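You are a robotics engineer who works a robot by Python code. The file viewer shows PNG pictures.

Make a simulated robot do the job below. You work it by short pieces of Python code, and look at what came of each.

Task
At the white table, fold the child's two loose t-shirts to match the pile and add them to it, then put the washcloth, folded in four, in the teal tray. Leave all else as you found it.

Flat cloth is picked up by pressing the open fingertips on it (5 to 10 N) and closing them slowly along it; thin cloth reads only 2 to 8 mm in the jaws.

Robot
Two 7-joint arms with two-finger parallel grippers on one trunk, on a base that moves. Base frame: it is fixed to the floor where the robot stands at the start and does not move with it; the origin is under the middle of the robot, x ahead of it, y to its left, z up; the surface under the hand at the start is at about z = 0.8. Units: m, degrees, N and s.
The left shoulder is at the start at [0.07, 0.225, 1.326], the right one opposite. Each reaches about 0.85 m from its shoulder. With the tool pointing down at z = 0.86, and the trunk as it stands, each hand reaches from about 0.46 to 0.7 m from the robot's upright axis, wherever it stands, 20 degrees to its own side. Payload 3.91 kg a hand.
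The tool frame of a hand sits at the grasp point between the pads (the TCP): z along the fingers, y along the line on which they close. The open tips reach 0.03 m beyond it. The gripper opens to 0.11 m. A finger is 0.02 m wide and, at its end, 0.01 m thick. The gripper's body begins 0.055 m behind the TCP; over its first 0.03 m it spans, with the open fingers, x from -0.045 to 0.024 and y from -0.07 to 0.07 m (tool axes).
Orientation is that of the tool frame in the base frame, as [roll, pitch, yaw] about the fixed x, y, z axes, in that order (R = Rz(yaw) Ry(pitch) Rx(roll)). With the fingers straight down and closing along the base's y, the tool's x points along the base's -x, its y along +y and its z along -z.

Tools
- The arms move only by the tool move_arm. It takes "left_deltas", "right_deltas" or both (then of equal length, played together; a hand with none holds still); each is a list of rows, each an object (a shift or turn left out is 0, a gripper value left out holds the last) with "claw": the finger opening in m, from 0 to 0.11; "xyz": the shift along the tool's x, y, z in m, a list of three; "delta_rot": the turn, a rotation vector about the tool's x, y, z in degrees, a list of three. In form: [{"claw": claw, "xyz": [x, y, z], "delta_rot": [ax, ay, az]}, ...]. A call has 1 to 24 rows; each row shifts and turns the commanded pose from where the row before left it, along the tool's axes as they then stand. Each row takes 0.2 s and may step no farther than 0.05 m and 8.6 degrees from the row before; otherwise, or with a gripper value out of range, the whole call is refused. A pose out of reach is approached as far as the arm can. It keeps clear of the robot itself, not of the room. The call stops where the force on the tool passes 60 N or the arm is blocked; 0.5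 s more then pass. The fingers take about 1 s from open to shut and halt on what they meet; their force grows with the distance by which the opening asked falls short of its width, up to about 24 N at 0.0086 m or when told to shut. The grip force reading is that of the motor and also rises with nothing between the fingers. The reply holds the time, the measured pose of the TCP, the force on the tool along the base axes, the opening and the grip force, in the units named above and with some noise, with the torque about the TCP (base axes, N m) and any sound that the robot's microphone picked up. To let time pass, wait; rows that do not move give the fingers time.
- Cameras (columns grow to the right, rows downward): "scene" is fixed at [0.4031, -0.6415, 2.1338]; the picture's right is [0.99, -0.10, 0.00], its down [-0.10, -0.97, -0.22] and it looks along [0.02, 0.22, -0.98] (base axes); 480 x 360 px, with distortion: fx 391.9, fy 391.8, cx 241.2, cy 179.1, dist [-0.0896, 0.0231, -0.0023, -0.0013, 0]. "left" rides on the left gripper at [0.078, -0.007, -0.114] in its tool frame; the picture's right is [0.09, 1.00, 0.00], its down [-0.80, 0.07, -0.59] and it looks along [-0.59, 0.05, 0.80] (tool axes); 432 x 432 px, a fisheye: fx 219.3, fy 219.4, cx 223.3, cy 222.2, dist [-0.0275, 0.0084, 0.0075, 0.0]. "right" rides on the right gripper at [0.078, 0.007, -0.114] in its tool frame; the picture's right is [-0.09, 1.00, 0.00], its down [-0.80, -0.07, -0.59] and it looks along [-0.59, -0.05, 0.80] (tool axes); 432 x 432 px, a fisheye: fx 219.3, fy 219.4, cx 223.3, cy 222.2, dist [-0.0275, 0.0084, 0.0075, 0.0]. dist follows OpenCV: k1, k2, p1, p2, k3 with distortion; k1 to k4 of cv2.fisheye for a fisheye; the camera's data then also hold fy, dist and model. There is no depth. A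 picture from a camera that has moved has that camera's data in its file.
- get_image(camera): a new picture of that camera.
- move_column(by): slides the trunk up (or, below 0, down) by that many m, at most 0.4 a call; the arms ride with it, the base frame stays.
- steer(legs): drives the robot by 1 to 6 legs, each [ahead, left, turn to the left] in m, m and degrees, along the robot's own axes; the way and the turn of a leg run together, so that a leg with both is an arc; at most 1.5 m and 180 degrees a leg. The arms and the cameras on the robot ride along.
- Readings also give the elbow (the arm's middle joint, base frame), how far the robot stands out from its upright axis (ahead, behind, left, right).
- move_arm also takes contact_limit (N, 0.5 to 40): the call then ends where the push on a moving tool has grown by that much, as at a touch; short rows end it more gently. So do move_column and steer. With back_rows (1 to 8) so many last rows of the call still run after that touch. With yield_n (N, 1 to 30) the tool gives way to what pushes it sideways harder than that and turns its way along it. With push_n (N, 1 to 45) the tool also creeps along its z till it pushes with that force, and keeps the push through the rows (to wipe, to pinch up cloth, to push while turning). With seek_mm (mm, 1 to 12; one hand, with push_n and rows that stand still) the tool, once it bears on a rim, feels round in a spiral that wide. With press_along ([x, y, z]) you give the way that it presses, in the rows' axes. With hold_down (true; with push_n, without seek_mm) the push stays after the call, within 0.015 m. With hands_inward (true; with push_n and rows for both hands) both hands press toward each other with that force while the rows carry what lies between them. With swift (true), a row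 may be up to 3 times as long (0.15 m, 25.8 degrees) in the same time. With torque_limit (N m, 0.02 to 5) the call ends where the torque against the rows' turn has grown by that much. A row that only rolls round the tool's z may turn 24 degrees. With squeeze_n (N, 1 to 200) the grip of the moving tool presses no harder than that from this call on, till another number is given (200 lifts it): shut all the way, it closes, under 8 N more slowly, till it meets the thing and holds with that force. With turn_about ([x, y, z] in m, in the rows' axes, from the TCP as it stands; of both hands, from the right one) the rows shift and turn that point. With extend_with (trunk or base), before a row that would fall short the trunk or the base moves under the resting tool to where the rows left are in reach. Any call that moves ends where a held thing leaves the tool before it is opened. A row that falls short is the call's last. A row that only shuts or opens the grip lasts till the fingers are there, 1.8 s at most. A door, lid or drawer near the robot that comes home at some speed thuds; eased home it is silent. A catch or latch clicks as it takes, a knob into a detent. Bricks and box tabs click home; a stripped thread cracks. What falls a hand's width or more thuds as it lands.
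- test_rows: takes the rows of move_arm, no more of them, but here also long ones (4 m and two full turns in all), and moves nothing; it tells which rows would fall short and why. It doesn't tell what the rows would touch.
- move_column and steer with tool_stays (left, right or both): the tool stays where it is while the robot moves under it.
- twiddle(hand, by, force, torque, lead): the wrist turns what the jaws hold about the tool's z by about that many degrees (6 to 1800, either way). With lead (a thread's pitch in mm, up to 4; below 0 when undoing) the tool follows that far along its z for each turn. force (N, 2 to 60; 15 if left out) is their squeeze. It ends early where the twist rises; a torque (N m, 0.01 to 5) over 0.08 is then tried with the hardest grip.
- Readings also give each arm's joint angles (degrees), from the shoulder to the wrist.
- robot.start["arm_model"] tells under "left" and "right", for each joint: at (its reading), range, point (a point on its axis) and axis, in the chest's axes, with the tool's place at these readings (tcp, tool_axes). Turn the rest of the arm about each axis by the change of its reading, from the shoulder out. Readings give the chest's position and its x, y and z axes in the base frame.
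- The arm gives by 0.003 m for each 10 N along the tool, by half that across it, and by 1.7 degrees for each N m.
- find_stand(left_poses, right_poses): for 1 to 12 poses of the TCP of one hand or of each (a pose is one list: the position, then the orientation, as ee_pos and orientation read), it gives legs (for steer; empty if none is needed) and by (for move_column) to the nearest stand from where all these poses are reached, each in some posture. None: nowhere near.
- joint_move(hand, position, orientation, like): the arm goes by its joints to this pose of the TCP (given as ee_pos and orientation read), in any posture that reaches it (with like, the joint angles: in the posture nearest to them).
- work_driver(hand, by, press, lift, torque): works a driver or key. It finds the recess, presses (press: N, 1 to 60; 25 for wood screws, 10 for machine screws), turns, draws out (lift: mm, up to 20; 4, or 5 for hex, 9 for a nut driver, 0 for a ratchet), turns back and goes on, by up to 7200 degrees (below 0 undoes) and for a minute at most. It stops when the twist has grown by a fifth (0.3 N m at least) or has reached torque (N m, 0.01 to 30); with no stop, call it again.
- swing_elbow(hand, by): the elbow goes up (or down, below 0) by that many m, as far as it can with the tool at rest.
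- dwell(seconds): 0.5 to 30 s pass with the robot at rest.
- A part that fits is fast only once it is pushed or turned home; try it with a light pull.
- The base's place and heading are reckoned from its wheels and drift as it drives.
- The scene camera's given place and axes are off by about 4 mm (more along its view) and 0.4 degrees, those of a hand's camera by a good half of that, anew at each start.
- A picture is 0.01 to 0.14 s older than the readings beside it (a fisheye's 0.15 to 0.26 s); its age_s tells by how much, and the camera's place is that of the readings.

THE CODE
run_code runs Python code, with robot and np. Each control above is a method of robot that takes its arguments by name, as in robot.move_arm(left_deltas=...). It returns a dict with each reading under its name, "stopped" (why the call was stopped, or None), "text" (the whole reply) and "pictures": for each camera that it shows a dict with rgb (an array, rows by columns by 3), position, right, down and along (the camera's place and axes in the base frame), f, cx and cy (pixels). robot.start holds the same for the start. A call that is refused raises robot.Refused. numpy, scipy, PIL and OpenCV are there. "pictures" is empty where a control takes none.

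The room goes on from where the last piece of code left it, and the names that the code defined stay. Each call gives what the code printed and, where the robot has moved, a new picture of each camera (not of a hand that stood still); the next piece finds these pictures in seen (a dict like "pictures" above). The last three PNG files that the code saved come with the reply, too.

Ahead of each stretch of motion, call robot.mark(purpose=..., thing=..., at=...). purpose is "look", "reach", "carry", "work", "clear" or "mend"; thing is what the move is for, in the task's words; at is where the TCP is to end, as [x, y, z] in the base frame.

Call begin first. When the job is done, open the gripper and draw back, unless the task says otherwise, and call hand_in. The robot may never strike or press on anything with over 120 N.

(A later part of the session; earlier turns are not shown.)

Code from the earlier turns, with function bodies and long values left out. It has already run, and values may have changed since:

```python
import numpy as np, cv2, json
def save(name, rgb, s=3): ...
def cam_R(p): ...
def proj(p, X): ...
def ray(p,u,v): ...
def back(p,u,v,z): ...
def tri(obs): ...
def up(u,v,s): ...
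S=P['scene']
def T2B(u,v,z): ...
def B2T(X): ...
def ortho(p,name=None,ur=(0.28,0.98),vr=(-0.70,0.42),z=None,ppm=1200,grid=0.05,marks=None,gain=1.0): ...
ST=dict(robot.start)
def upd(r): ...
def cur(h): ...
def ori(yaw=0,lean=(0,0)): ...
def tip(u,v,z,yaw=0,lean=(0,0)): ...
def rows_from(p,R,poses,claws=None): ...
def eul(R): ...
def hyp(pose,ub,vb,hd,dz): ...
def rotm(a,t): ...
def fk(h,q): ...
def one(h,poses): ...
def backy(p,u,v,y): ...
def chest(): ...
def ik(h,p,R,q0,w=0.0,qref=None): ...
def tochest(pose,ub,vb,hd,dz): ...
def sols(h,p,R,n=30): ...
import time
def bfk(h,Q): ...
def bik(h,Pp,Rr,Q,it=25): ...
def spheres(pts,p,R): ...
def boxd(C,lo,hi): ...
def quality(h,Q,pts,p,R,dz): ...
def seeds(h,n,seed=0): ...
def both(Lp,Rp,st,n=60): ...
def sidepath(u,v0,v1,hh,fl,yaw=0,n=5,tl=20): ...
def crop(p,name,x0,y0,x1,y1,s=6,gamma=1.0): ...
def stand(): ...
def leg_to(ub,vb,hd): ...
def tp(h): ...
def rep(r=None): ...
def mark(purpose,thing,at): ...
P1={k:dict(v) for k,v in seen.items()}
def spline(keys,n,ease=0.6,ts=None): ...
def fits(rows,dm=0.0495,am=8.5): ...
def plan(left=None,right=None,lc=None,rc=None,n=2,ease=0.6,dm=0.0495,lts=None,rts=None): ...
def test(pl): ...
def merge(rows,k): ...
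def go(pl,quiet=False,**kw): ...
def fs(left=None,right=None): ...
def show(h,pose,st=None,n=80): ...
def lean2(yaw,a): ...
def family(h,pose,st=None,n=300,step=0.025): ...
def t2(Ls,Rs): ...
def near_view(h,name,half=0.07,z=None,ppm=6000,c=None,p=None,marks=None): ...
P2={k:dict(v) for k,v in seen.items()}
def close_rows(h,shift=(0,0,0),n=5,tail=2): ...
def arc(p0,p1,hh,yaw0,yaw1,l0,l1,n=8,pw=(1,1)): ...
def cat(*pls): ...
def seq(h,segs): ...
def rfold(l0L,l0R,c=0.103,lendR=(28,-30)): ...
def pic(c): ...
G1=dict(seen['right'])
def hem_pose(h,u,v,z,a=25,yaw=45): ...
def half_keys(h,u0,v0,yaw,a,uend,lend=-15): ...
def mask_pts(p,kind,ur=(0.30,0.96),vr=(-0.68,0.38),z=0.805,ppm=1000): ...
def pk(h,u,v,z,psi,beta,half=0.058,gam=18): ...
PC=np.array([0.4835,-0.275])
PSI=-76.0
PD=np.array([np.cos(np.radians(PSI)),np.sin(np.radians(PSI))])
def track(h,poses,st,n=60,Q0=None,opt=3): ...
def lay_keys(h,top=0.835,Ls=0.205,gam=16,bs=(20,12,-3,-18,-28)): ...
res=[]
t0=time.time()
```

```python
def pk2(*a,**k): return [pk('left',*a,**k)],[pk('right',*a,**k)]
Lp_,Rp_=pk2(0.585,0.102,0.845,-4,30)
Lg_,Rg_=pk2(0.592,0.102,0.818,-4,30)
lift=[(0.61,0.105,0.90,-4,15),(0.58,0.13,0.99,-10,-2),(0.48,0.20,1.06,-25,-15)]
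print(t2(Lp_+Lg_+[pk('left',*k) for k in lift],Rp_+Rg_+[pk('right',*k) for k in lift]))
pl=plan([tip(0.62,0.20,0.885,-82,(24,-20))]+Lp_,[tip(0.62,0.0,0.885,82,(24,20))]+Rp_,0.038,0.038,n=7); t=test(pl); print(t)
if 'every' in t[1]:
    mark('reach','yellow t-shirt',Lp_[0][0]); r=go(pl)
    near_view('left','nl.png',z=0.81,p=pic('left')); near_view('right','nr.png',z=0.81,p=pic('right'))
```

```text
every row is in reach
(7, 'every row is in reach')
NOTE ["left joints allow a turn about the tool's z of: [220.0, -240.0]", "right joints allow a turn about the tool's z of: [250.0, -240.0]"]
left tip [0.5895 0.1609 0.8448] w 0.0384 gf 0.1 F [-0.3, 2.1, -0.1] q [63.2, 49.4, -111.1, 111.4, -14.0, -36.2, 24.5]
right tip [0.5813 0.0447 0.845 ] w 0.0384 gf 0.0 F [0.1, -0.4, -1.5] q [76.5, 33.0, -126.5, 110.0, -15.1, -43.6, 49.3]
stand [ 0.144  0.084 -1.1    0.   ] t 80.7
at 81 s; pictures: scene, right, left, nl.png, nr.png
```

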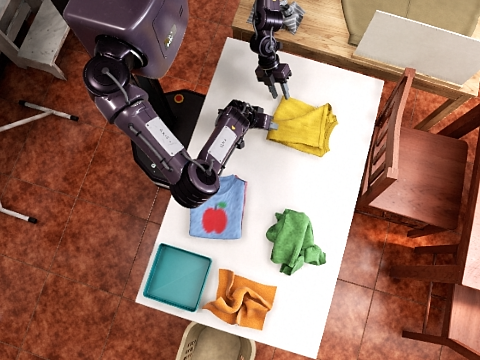

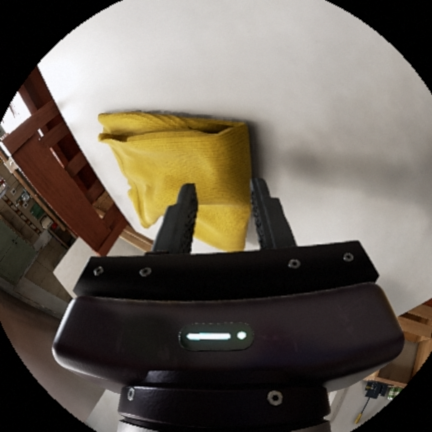

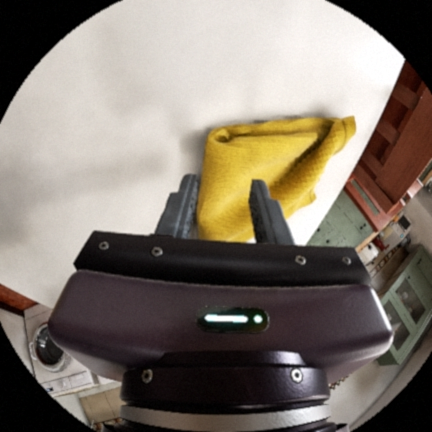

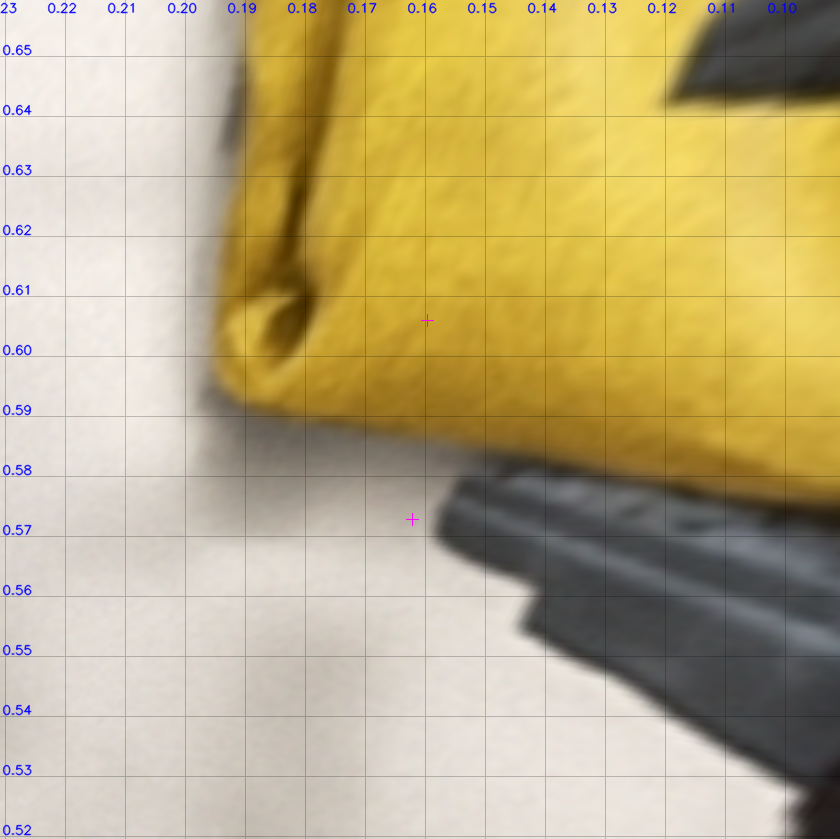

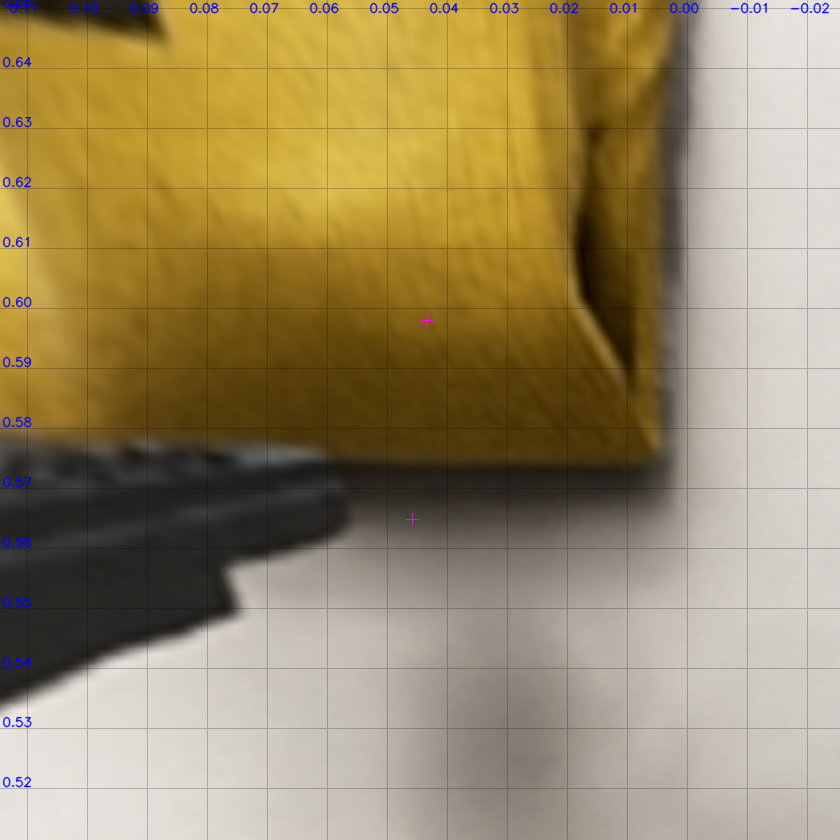

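```python
def low_z(pose,w):
    p,R=pose; return min((p+R@np.array([x,y*(w/2+0.008),0.03]))[2] for x in(-0.009,0.009) for y in(-1,1))
def shifted(pose,du=0,dv=0,dz=0): return pose[0]+T2B(du,dv,dz),pose[1]
keys={}
for h,du in(('left',0.011),('right',0.009)):
    c=cur(h); dz=0.8025-low_z(c,0.038); print(h,dz)
    keys[h]=[shifted(c,du*0.3,0,dz*0.8),shifted(c,du,0,dz)]
mark('reach','yellow t-shirt',keys['left'][-1][0])
r=go(plan(keys['left'],keys['right'],n=4))
if max(ST['left_wrist_force'][2],ST['right_wrist_force'][2])<14:
    pl={}
    for h in('left','right'):
        rows=close_rows(h,(0.020,-0.001,-0.009),6,0)
        for i in (4,5): rows[i]['xyz']=[0,0,0.0001]
        pl[h+'_deltas']=rows+[{'claw':0.0,'xyz':[0,0,-0.0001]}]*2
    r=go(pl)
```

```text
left -0.026342009919890885
right -0.0265765183181893
NOTE ["left joints allow a turn about the tool's z of: [220.0, -250.0]", "right joints allow a turn about the tool's z of: [250.0, -240.0]"]
left tip [0.6003 0.16   0.8181] w 0.0384 gf 0.1 F [-1.6, 1.7, 1.1] q [62.1, 46.1, -113.0, 105.4, -10.7, -33.6, 23.5]
right tip [0.5908 0.0451 0.8187] w 0.0384 gf 0.0 F [-0.9, 0.9, -1.0] q [71.5, 32.3, -124.8, 104.4, -11.7, -41.8, 44.3]
stand [ 0.144  0.084 -1.1    0.   ] t 82.0
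NOTE ["left joints allow a turn about the tool's z of: [220.0, -250.0]", "right joints allow a turn about the tool's z of: [250.0, -240.0]"]
left tip [0.6144 0.1595 0.8132] w 0.0065 gf 23.6 F [-0.9, 0.4, 3.0] q [61.9, 44.7, -112.1, 102.2, -11.2, -31.5, 23.7]
right tip [0.604  0.0441 0.8127] w 0.0091 gf 7.9 F [-1.3, 2.2, 1.7] q [71.1, 31.5, -124.2, 101.3, -11.7, -39.5, 43.8]
stand [ 0.144  0.084 -1.1    0.   ] t 89.2
at 89 s; pictures: scene, right, left
```

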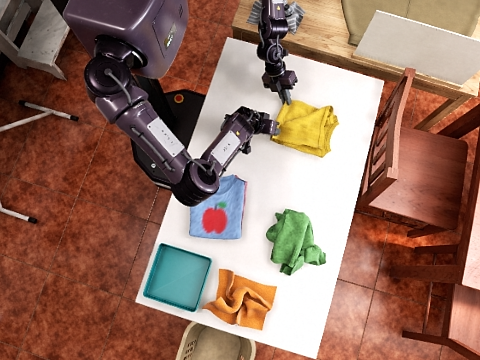

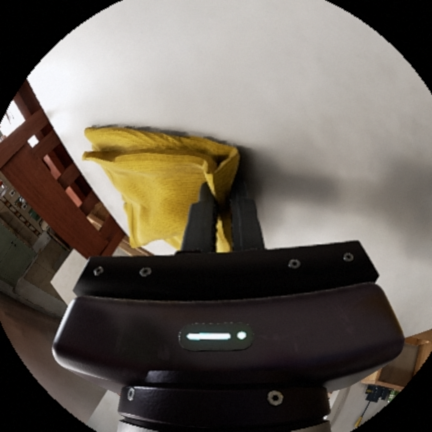

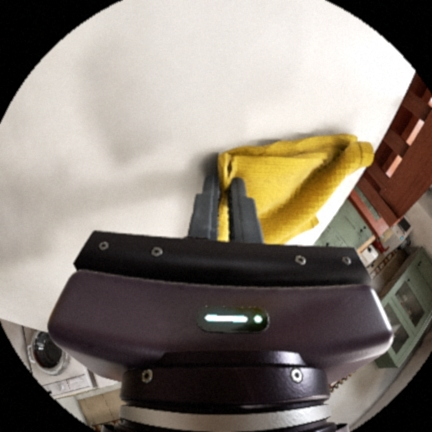

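```python
def hyp_inv_key(key,st):
    """packet key seen from stand st -> the same relative pose at the present stand"""
    u,v,z,psi,b=key; s0=stand(); a=np.radians(s0[2]-st[2]); d=np.array([u-st[0],v-st[1]])
    d=np.array([[np.cos(a),-np.sin(a)],[np.sin(a),np.cos(a)]])@d
    return (s0[0]+d[0],s0[1]+d[1],z-(st[3]-s0[3]),psi+s0[2]-st[2],b)
def lay_list(top=0.835,Ls=0.205,b0=-15,b1=-28):
    ks=[(-0.115,top+Ls+0.025),(-0.085,top+Ls-0.015),(-0.02,top+0.14),(0.045,top+0.075),(0.085,top+0.025)]
    return [(*(PC+PD*d),z,PSI,b0+(b1-b0)*i/4) for i,(d,z) in enumerate(ks)]
lift=[(0.622,0.102,0.89,-4,18),(0.615,0.105,0.98,-4,2),(0.58,0.12,1.055,-8,-10)]
for st in ((0.16,-0.13,-42,0),(0.13,-0.16,-35,0),(0.13,-0.13,-45,0),(0.17,-0.10,-50,0),(0.15,-0.13,-42,0.06)):
  for b0,b1 in ((-15,-25),(-22,-28)):
    ks=lift+[hyp_inv_key(k,st) for k in lay_list(b0=b0,b1=b1)]
    print(st,b0,b1,np.round(ks[3],2),t2([pk('left',*k) for k in ks],[pk('right',*k) for k in ks]))
```

```text
(0.16, -0.13, -42, 0) -15 -25 [  0.39   0.25   1.07 -35.1  -15.  ] right hand would fall short: row 4 (row 4: the arm would meet the robot's body; short by 0.012 m and 1.0 degrees)
(0.16, -0.13, -42, 0) -22 -28 [  0.39   0.25   1.07 -35.1  -22.  ] every row is in reach
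(0.13, -0.16, -35, 0) -15 -25 [  0.42   0.26   1.07 -42.1  -15.  ] right hand would fall short: row 4 (row 4: the arm would meet the robot's body; short by 0.005 m and 1.0 degrees)
(0.13, -0.16, -35, 0) -22 -28 [  0.42   0.26   1.07 -42.1  -22.  ] every row is in reach
(0.13, -0.13, -45, 0) -15 -25 [  0.4    0.29   1.07 -32.1  -15.  ] every row is in reach
(0.13, -0.13, -45, 0) -22 -28 [  0.4    0.29   1.07 -32.1  -22.  ] every row is in reach
(0.17, -0.1, -50, 0) -15 -25 [  0.38   0.26   1.07 -27.1  -15.  ] every row is in reach
(0.17, -0.1, -50, 0) -22 -28 [  0.38   0.26   1.07 -27.1  -22.  ] every row is in reach
(0.15, -0.13, -42, 0.06) -15 -25 [  0.4    0.26   1.01 -35.1  -15.  ] every row is in reach
(0.15, -0.13, -42, 0.06) -22 -28 [  0.4    0.26   1.01 -35.1  -22.  ] left hand would fall short: row 8 (row 8: joint 3 at its end (1 is at the shoulder); short by 0.006 m and 0.0 degrees)
at 89 s; pictures: scene
```

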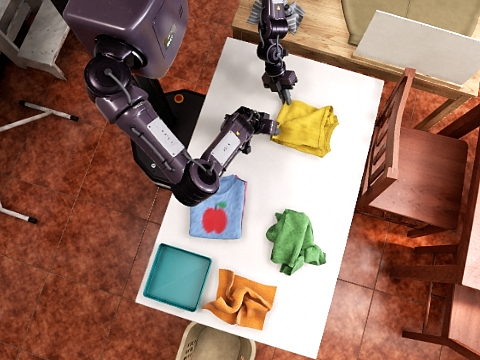

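```python
ks=lift+[(0.50,0.17,1.075,-20,-19)]
pl=plan([pk('left',*k) for k in ks],[pk('right',*k) for k in ks],0.0,0.0,n=16,lts=[0,1,2,3,4.2],rts=[0,1,2,3,4.2]); t=test(pl); print(t)
if 'every' in t[1]:
    mark('carry','yellow t-shirt',pk('left',*ks[-1])[0]); r=go(pl)
```

```text
(16, 'every row is in reach')
NOTE ["left joints allow a turn about the tool's z of: [230.0, -120.0]", "right joints allow a turn about the tool's z of: [60.0, -300.0]"]
left tip [0.5193 0.2234 1.0736] w 0.0057 gf 23.4 F [1.5, 0.0, 2.3] q [117.3, 40.8, -120.4, 110.1, -70.9, 40.7, 51.1]
right tip [0.4801 0.1162 1.0742] w 0.0084 gf 6.0 F [0.0, 0.5, -1.5] q [91.6, 31.5, -88.2, 119.2, -68.5, 14.1, 113.1]
stand [ 0.144  0.084 -1.1   -0.   ] t 93.4
at 94 s; pictures: scene, right, left
```

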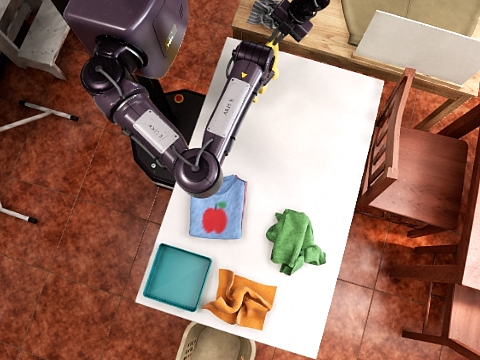

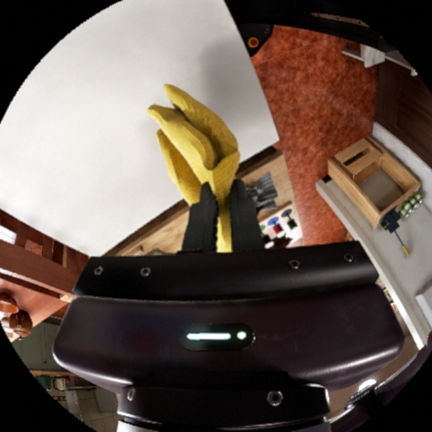

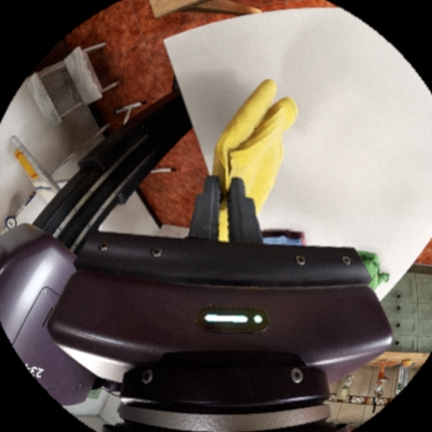

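```python
crop(seen['left'],'c1.png',170,60,330,250,5,0.9); crop(seen['right'],'c2.png',120,65,280,255,5,0.9)
def on_plane(p,u,v,P0,n):
    w=ray(p,u,v); o=np.array(p['position'],float); return o+w*((P0-o)@n)/(w@n)
a=np.radians(-20); lat=T2B(-np.sin(a),np.cos(a),0); mid=T2B(0.50,0.17,1.07)
for nm,p,px,s in (('L collar half',seen['left'],(270,80),1),('L hem half',seen['left'],(291,98),1),('R collar half',seen['right'],(167,85),-1),('R hem half',seen['right'],(150,108),-1)):
    for wv in (0.075,0.088): print(nm,wv,B2T(on_plane(p,*px,mid+s*wv*lat,lat)).round(3))
```

```text
L collar half 0.075 [0.507 0.247 0.808]
L collar half 0.088 [0.517 0.257 0.857]
L hem half 0.075 [0.547 0.233 0.876]
L hem half 0.088 [0.552 0.245 0.916]
R collar half 0.075 [0.475 0.099 0.825]
R collar half 0.088 [0.474 0.086 0.872]
R hem half 0.075 [0.507 0.088 0.91 ]
R hem half 0.088 [0.502 0.076 0.946]
at 94 s; pictures: c1.png, c2.png
```

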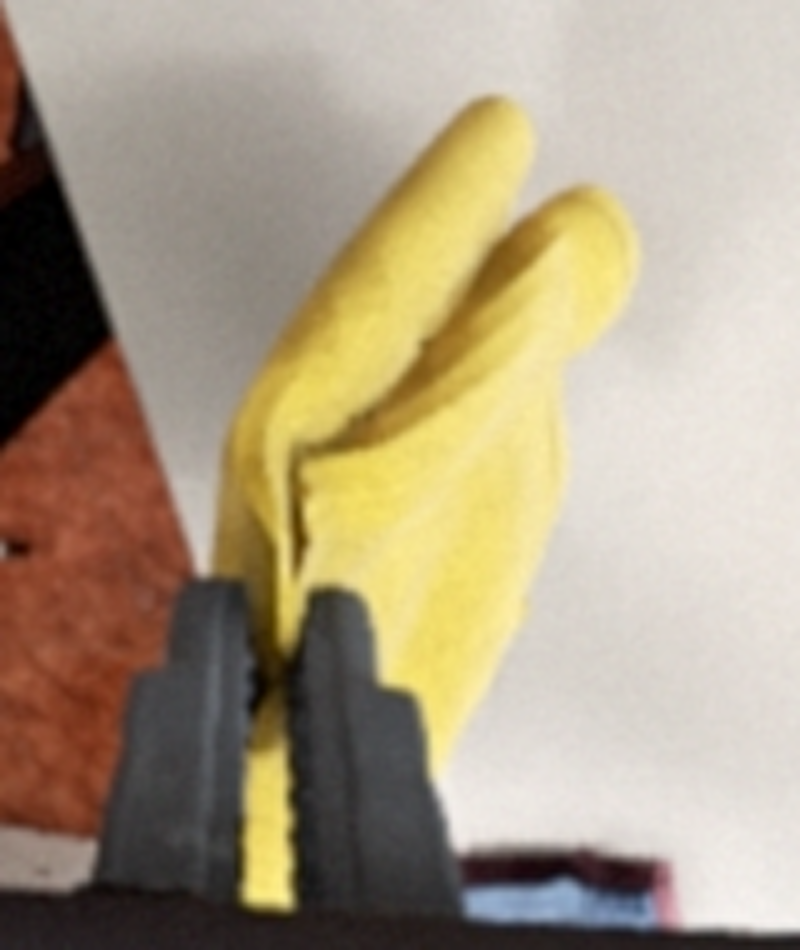

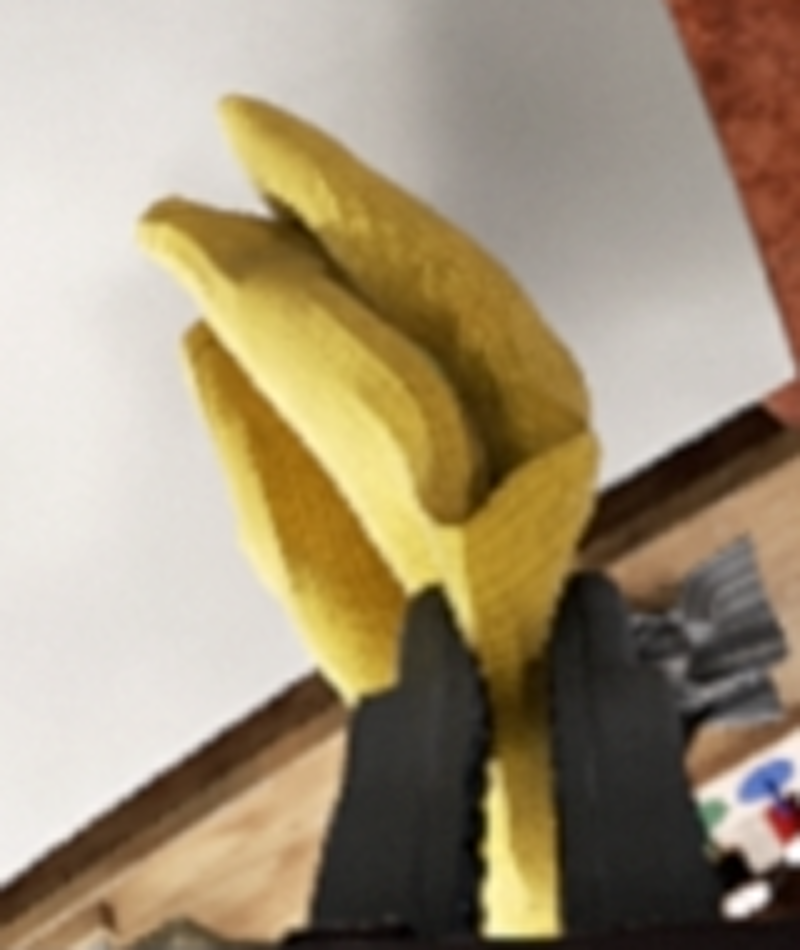

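```python
stN=(0.15,-0.125,-45,0)
k0=lay_list(b0=-22,b1=-28)[0]; k0=(k0[0],k0[1],1.08,k0[3],k0[4]); kk=hyp_inv_key(k0,stN); print(np.round(kk,3))
rest=[hyp_inv_key(k,stN) for k in lay_list(b0=-22,b1=-28)]
print(t2([pk('left',*k) for k in [kk]+rest],[pk('right',*k) for k in [kk]+rest]))
pl=plan([pk('left',*kk)],[pk('right',*kk)],n=6); t=test(pl); print(t)
if 'every' in t[1]:
    mark('carry','yellow t-shirt',pk('left',*k0)[0]); r=go(pl)
    lg=leg_to(*stN[:3]); print(lg)
    r=upd(robot.steer(legs=[lg])); rep(r)
```

```text
[  0.391   0.268   1.08  -32.1   -22.   ]
every row is in reach
(6, 'every row is in reach')
NOTE ["left joints allow a turn about the tool's z of: [210.0, -130.0]", "right joints allow a turn about the tool's z of: [10.0, -270.0]"]
left tip [0.4221 0.3183 1.0801] w 0.0057 gf 24.0 F [0.9, 0.9, 0.7] q [130.7, 56.3, -132.4, 128.4, -79.8, 39.4, 34.6]
right tip [0.3597 0.2196 1.0792] w 0.0084 gf 5.6 F [0.2, 0.8, -1.0] q [88.7, 10.0, -85.9, 127.8, -66.0, -3.7, 151.6]
stand [ 0.144  0.084 -1.1    0.   ] t 97.5
[0.08920802761387396, -0.1945277104016797, -43.900000000000006]
left tip [ 0.507  -0.1561  1.0806] w 0.0053 gf 24.3 F [0.5, 0.0, 1.9] q [130.7, 56.4, -132.4, 128.6, -79.9, 39.4, 34.7]
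right tip [ 0.3935 -0.1837  1.0796] w 0.0084 gf 5.9 F [1.7, -0.4, -1.5] q [88.7, 10.0, -85.9, 127.9, -66.1, -3.7, 151.6]
stand [  0.15   -0.128 -45.4     0.   ] t 100.1
at 100 s; pictures: scene, right, left
```

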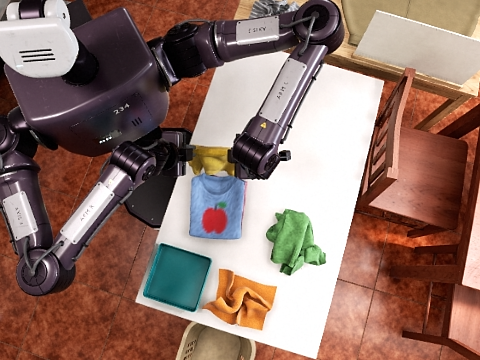

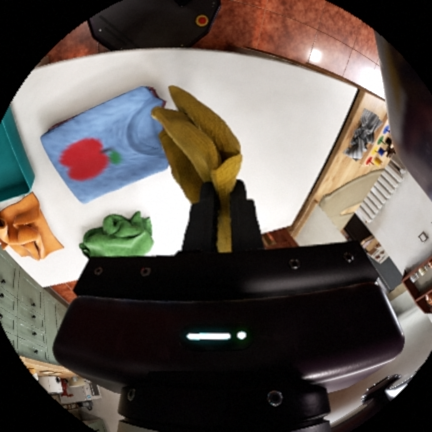

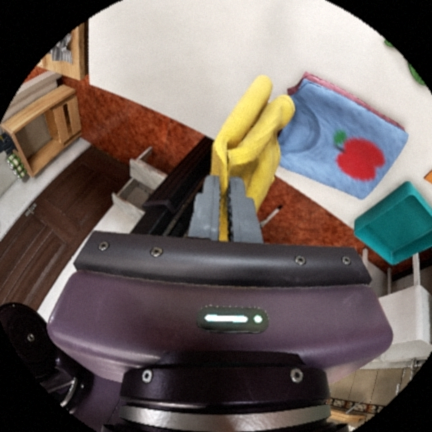

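```python
PCN=[(0.548,-0.161),(0.593,-0.350),(0.421,-0.390),(0.372,-0.200)]
ortho(seen['right'],'o_right.png',ur=(0.30,0.66),vr=(-0.47,-0.07),z=0.83,ppm=2000,marks=PCN);
ortho(seen['left'],'o_left.png',ur=(0.30,0.66),vr=(-0.47,-0.07),z=0.83,ppm=2000,marks=PCN);
crop(seen['scene'],'c1.png',160,120,280,250,8,0.8)
```

```text
at 100 s; pictures: o_right.png, o_left.png, c1.png
```

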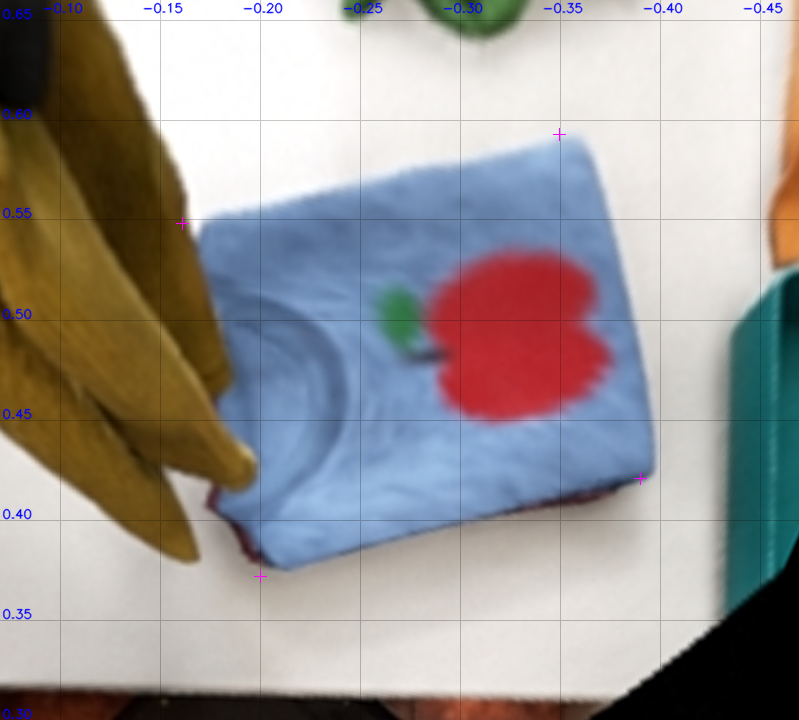

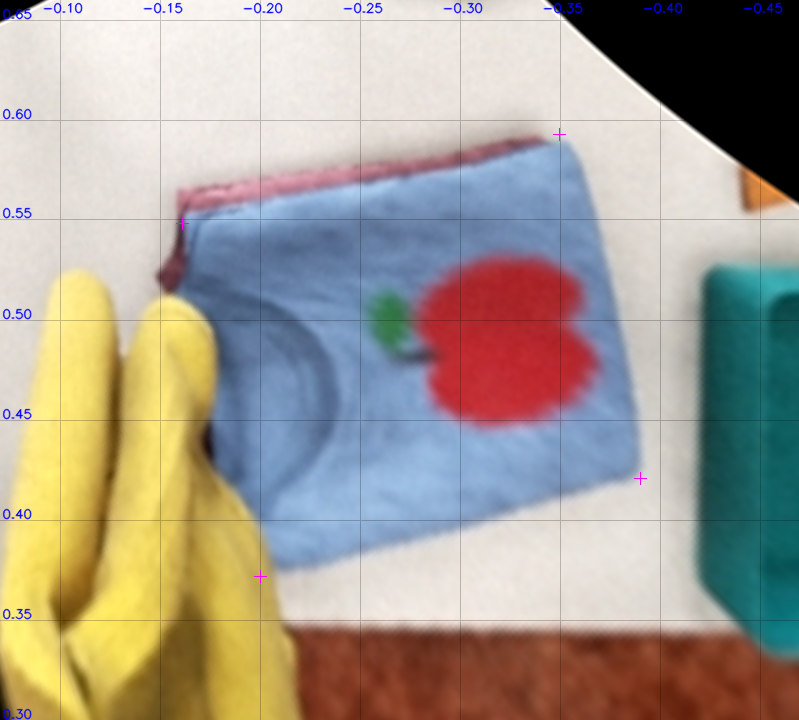

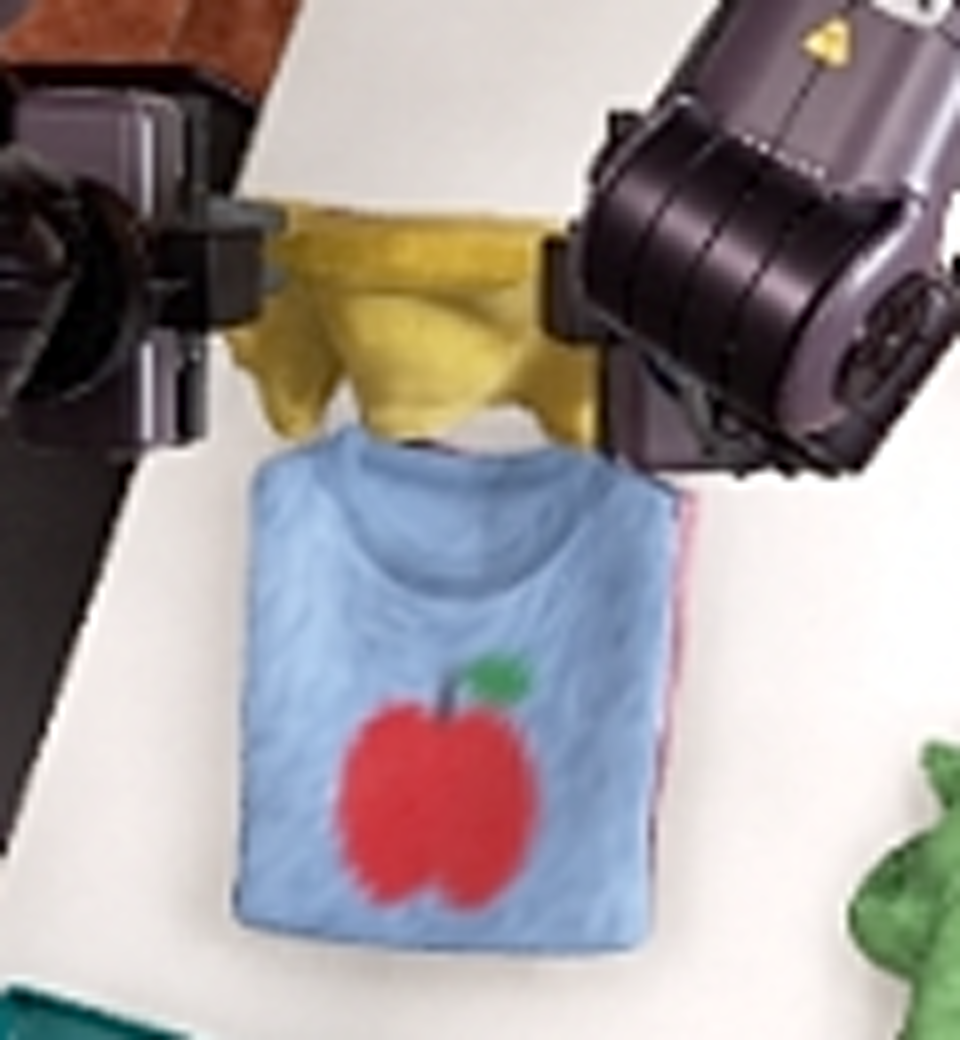

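```python
PC=np.array([0.483,-0.280])
kz=[(-0.118,1.062,-22),(-0.095,1.03,-23),(-0.04,0.985,-25),(0.03,0.925,-28),(0.086,0.862,-31)]
ks=[(*(PC+PD*d),z,PSI,b) for d,z,b in kz]
pl=plan([pk('left',*k) for k in ks],[pk('right',*k) for k in ks],n=15,lts=[0,.5,1.2,2.4,3.8,5.1],rts=[0,.5,1.2,2.4,3.8,5.1]); t=test(pl); print(t)
if 'every' in t[1]:
    mark('carry','yellow t-shirt',pk('left',*ks[-1])[0]); r=go(pl)
    ortho(pic('scene'),'o_scene.png',ur=(0.30,0.66),vr=(-0.47,-0.07),z=0.845,ppm=2000,marks=PCN);
    crop(pic('left'),'c1.png',60,40,330,260,4,0.9); crop(pic('right'),'c2.png',120,40,390,260,4,0.8)
```

```text
(15, 'every row is in reach')
NOTE ["left joints allow a turn about the tool's z of: [190.0, -160.0]", "right joints allow a turn about the tool's z of: [90.0, -290.0]"]
left tip [ 0.5614 -0.3491  0.8623] w 0.0053 gf 24.1 F [0.9, 0.7, 3.6] q [84.8, 0.2, -143.6, 48.4, -68.2, 57.2, 19.2]
right tip [ 0.4488 -0.3759  0.8621] w 0.0084 gf 6.5 F [0.7, 2.2, -1.4] q [71.5, 26.2, -105.9, 88.3, -45.8, 13.3, 96.1]
stand [  0.15   -0.128 -45.4     0.   ] t 106.1
at 106 s; pictures: scene, right, left, o_scene.png, c1.png, c2.png
```

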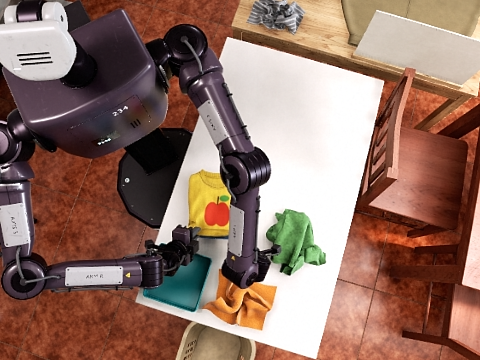

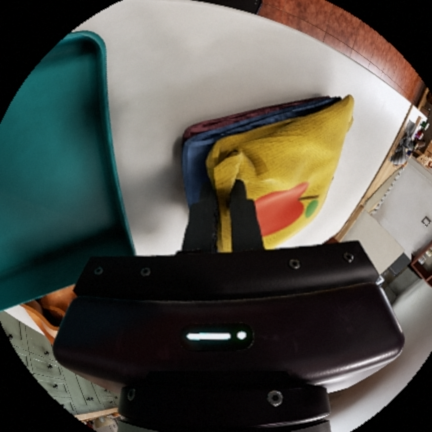

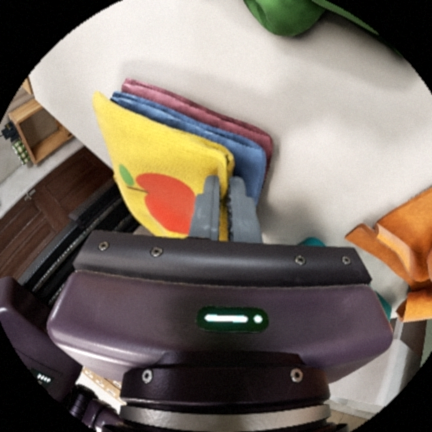

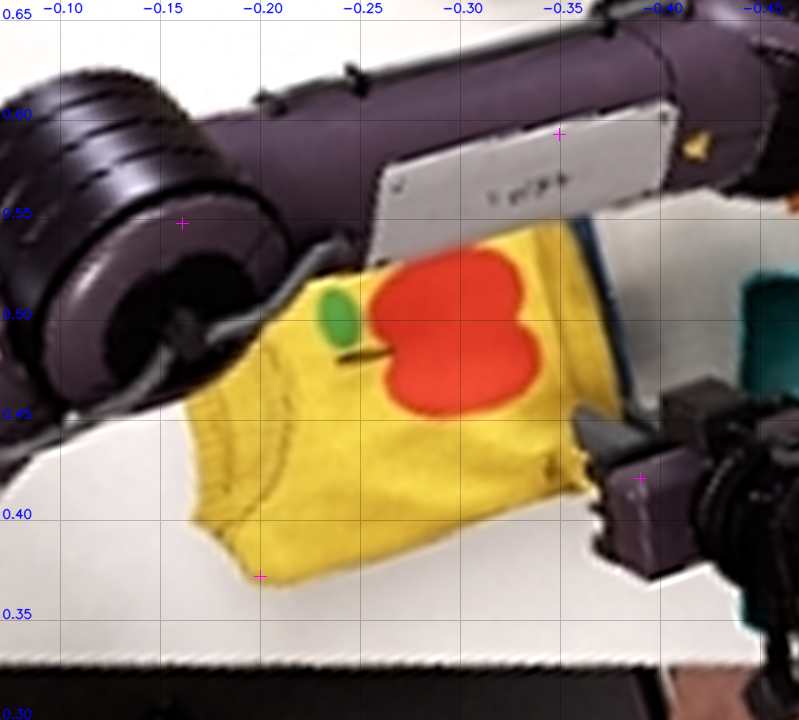

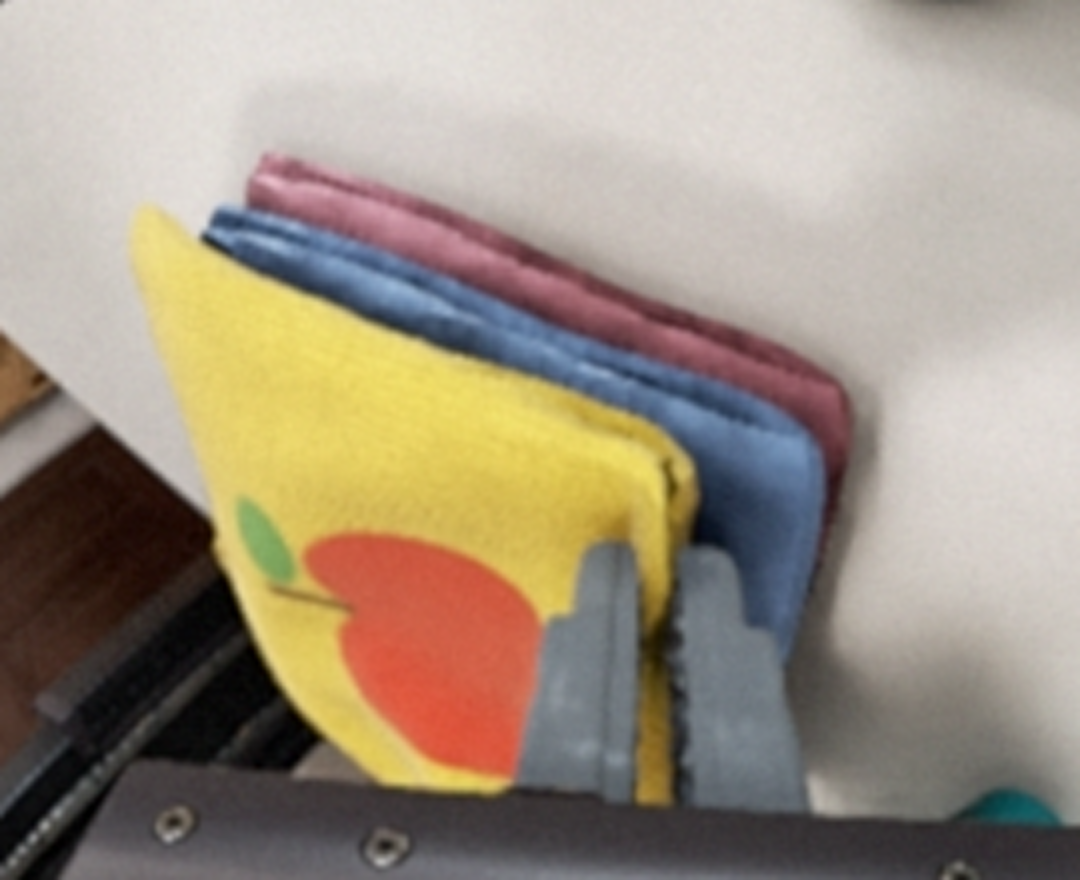

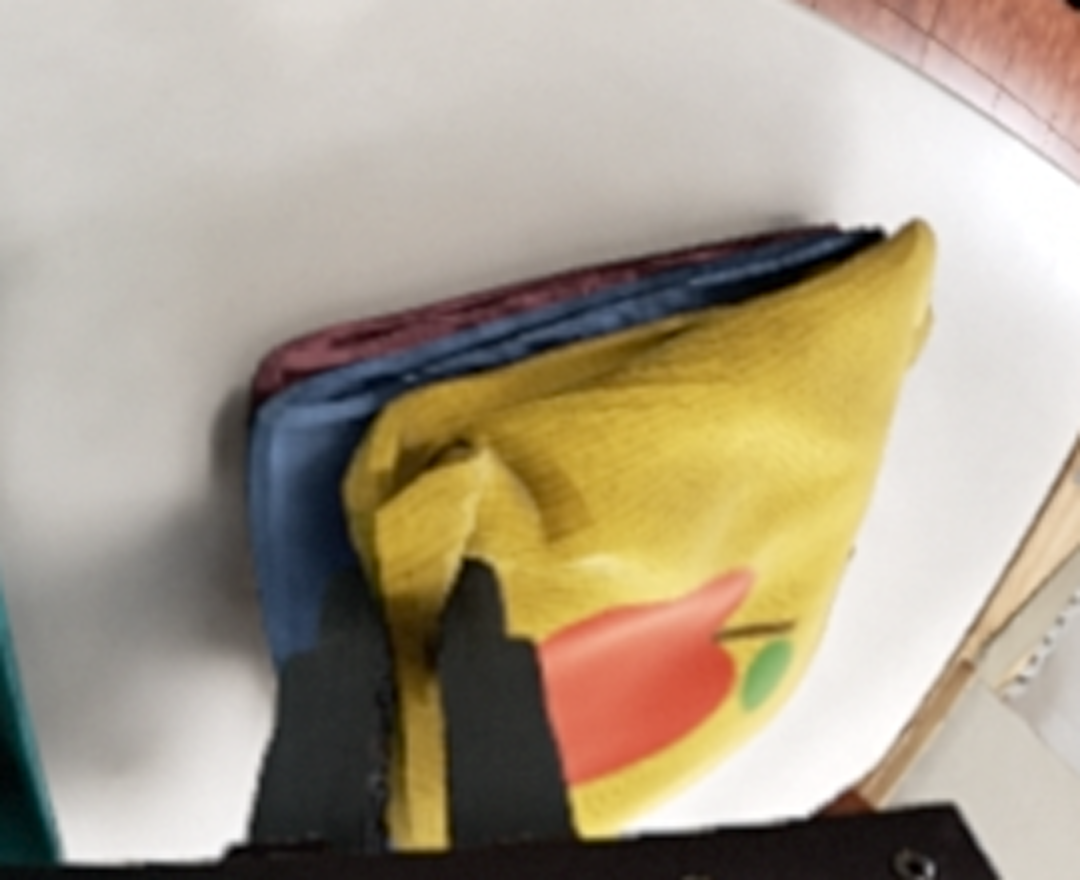

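```python
def K(d,z,b,half=0.058): return [pk(h,*(PC+PD*d),z,PSI,b,half=half) for h in('left','right')]
A_=K(0.094,0.863,-31); B_=K(0.122,0.868,-26); C_=K(0.13,0.92,-12,0.085)
pl={h+'_deltas':seq(h,[([A_[i]],4,0.026,0),([B_[i]],3,0.026,0),([C_[i]],4,0.04,0.3)]) for i,h in enumerate(('left','right'))}
print([fits(v) for v in pl.values()]); t=test(pl); print(t)
if 'every' in t[1]:
    mark('clear','yellow t-shirt',C_[0][0]); r=go(pl)
    ortho(pic('scene'),'o_scene.png',ur=(0.30,0.66),vr=(-0.47,-0.07),z=0.845,ppm=2000,marks=PCN);
    crop(pic('left'),'c1.png',60,40,330,260,4,0.9); crop(pic('right'),'c2.png',120,40,390,260,4,0.8)
```

```text
[True, True]
(11, 'every row is in reach')
NOTE ["left joints allow a turn about the tool's z of: [210.0, -160.0]", "right joints allow a turn about the tool's z of: [80.0, -290.0]"]
left tip [ 0.5967 -0.3848  0.9196] w 0.0407 gf 0.0 F [2.2, 0.8, 1.2] q [93.4, 20.1, -123.6, 68.3, -66.0, 35.2, 20.1]
right tip [ 0.4319 -0.4257  0.9201] w 0.0403 gf 0.0 F [0.2, 0.2, -1.4] q [82.9, 34.2, -106.7, 106.6, -51.2, -3.4, 101.2]
stand [ 1.50e-01 -1.28e-01 -4.54e+01 -2.00e-03] t 109.4
at 109 s; pictures: scene, right, left, o_scene.png, c1.png, c2.png
```

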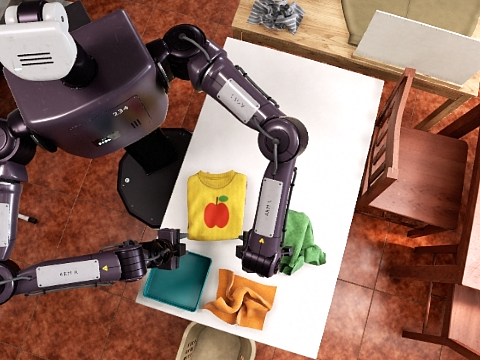

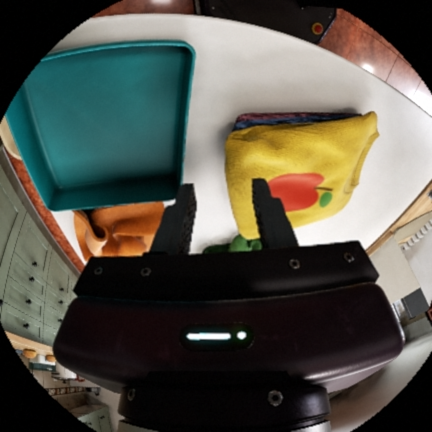

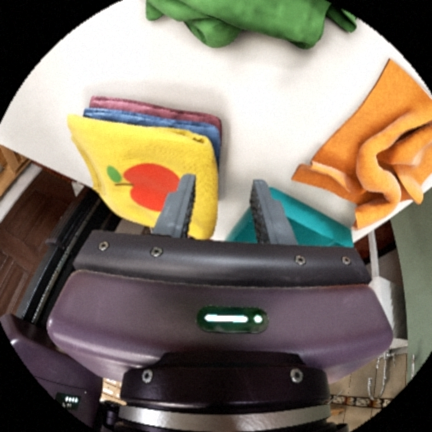

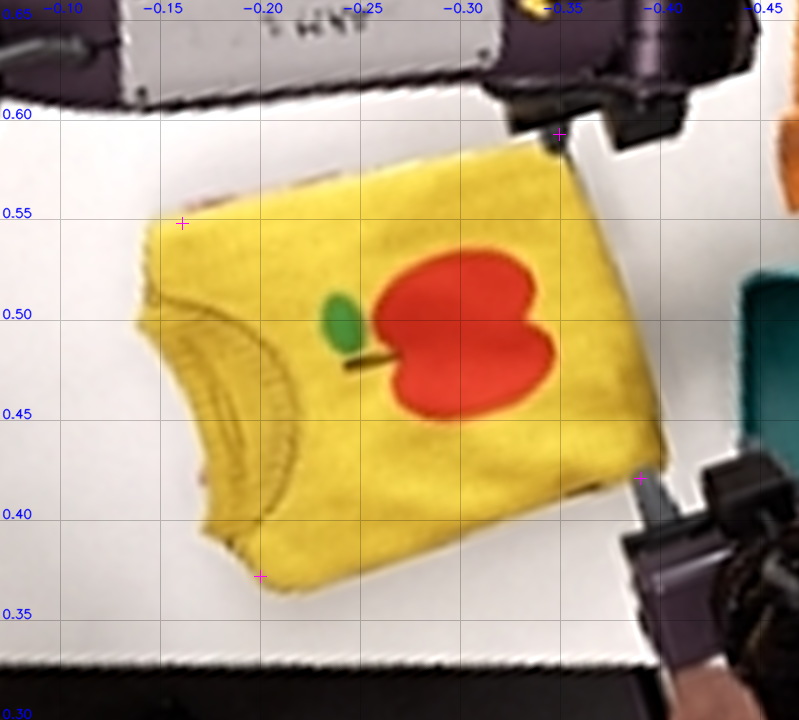

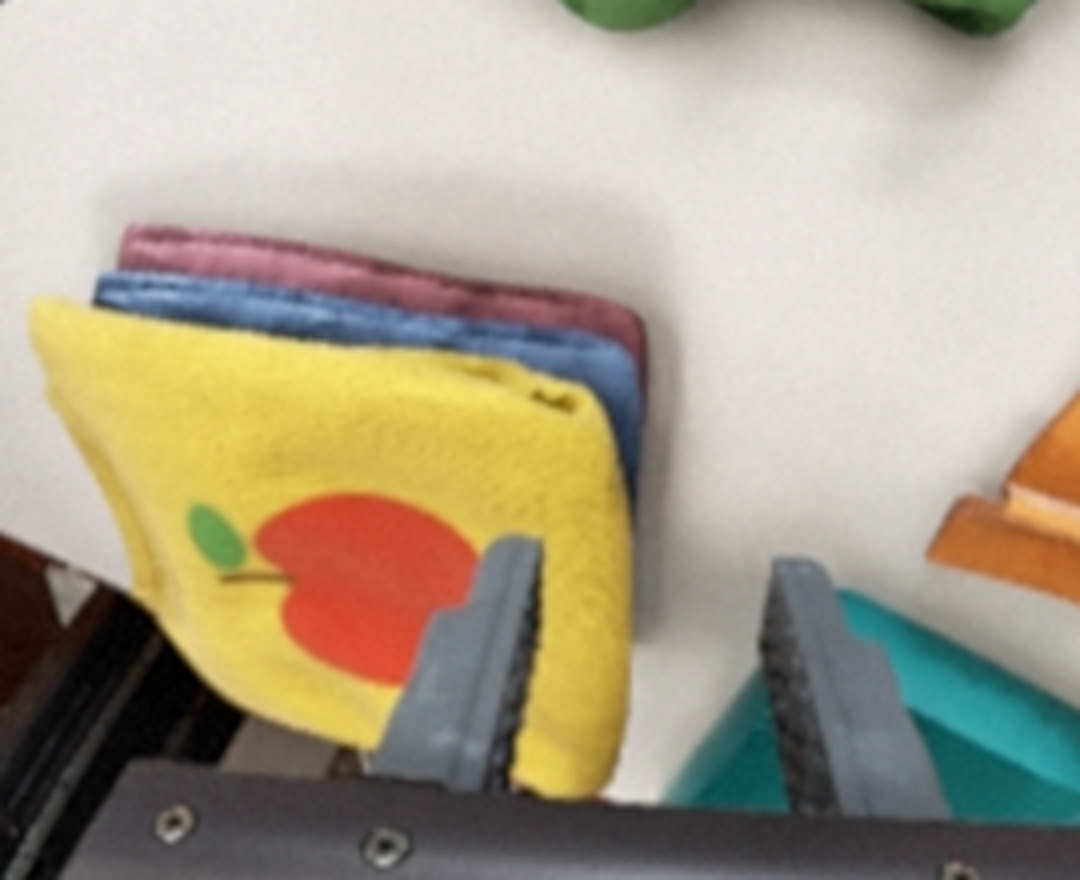

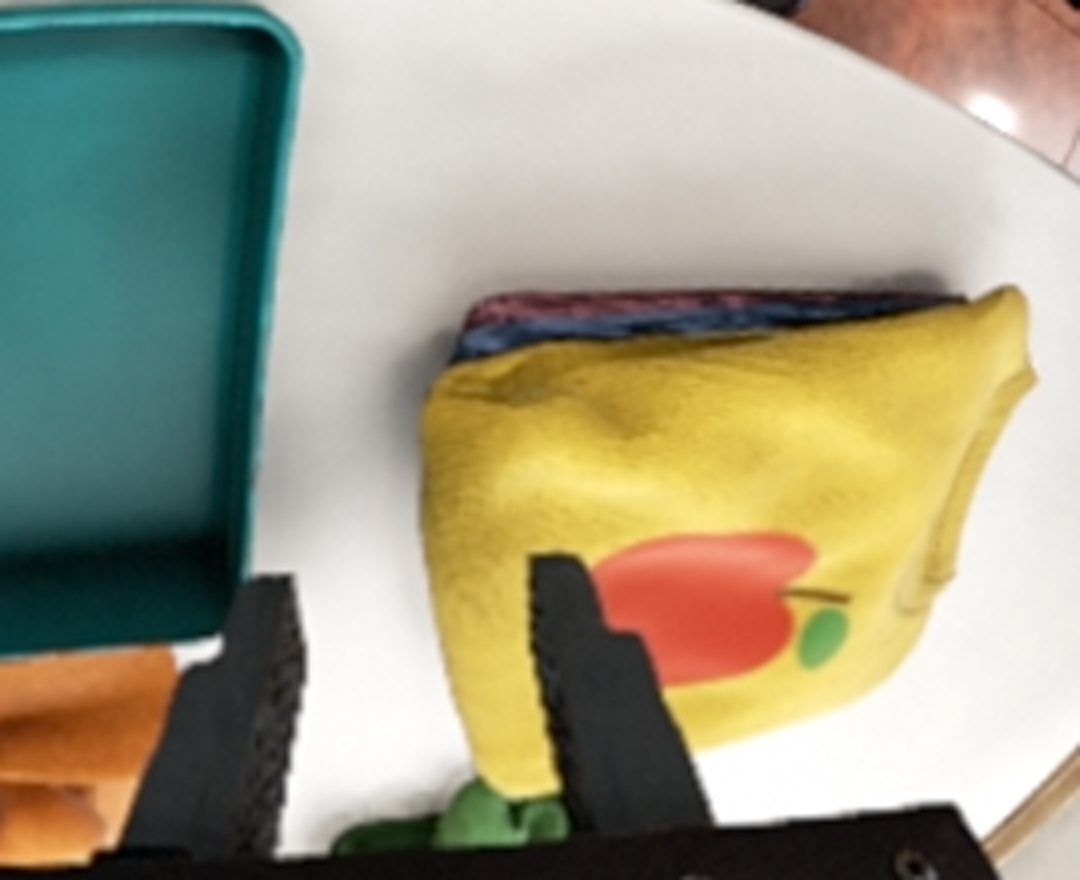

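```python
acc=[S['rgb'].astype(float),P1['scene']['rgb'].astype(float),P2['scene']['rgb'].astype(float)]
Sm=dict(S); Sm['rgb']=(sum(acc)/3).astype(np.uint8)
ortho(Sm,'o_scene.png',ur=(0.63,0.92),vr=(-0.46,-0.17),z=0.82,ppm=3400);
crop(G1,'c1.png',0,30,150,240,5,0.7)
crop(seen['left'],'c2.png',130,0,370,70,5,0.7)
```

```text
at 109 s; pictures: o_scene.png, c1.png, c2.png
```

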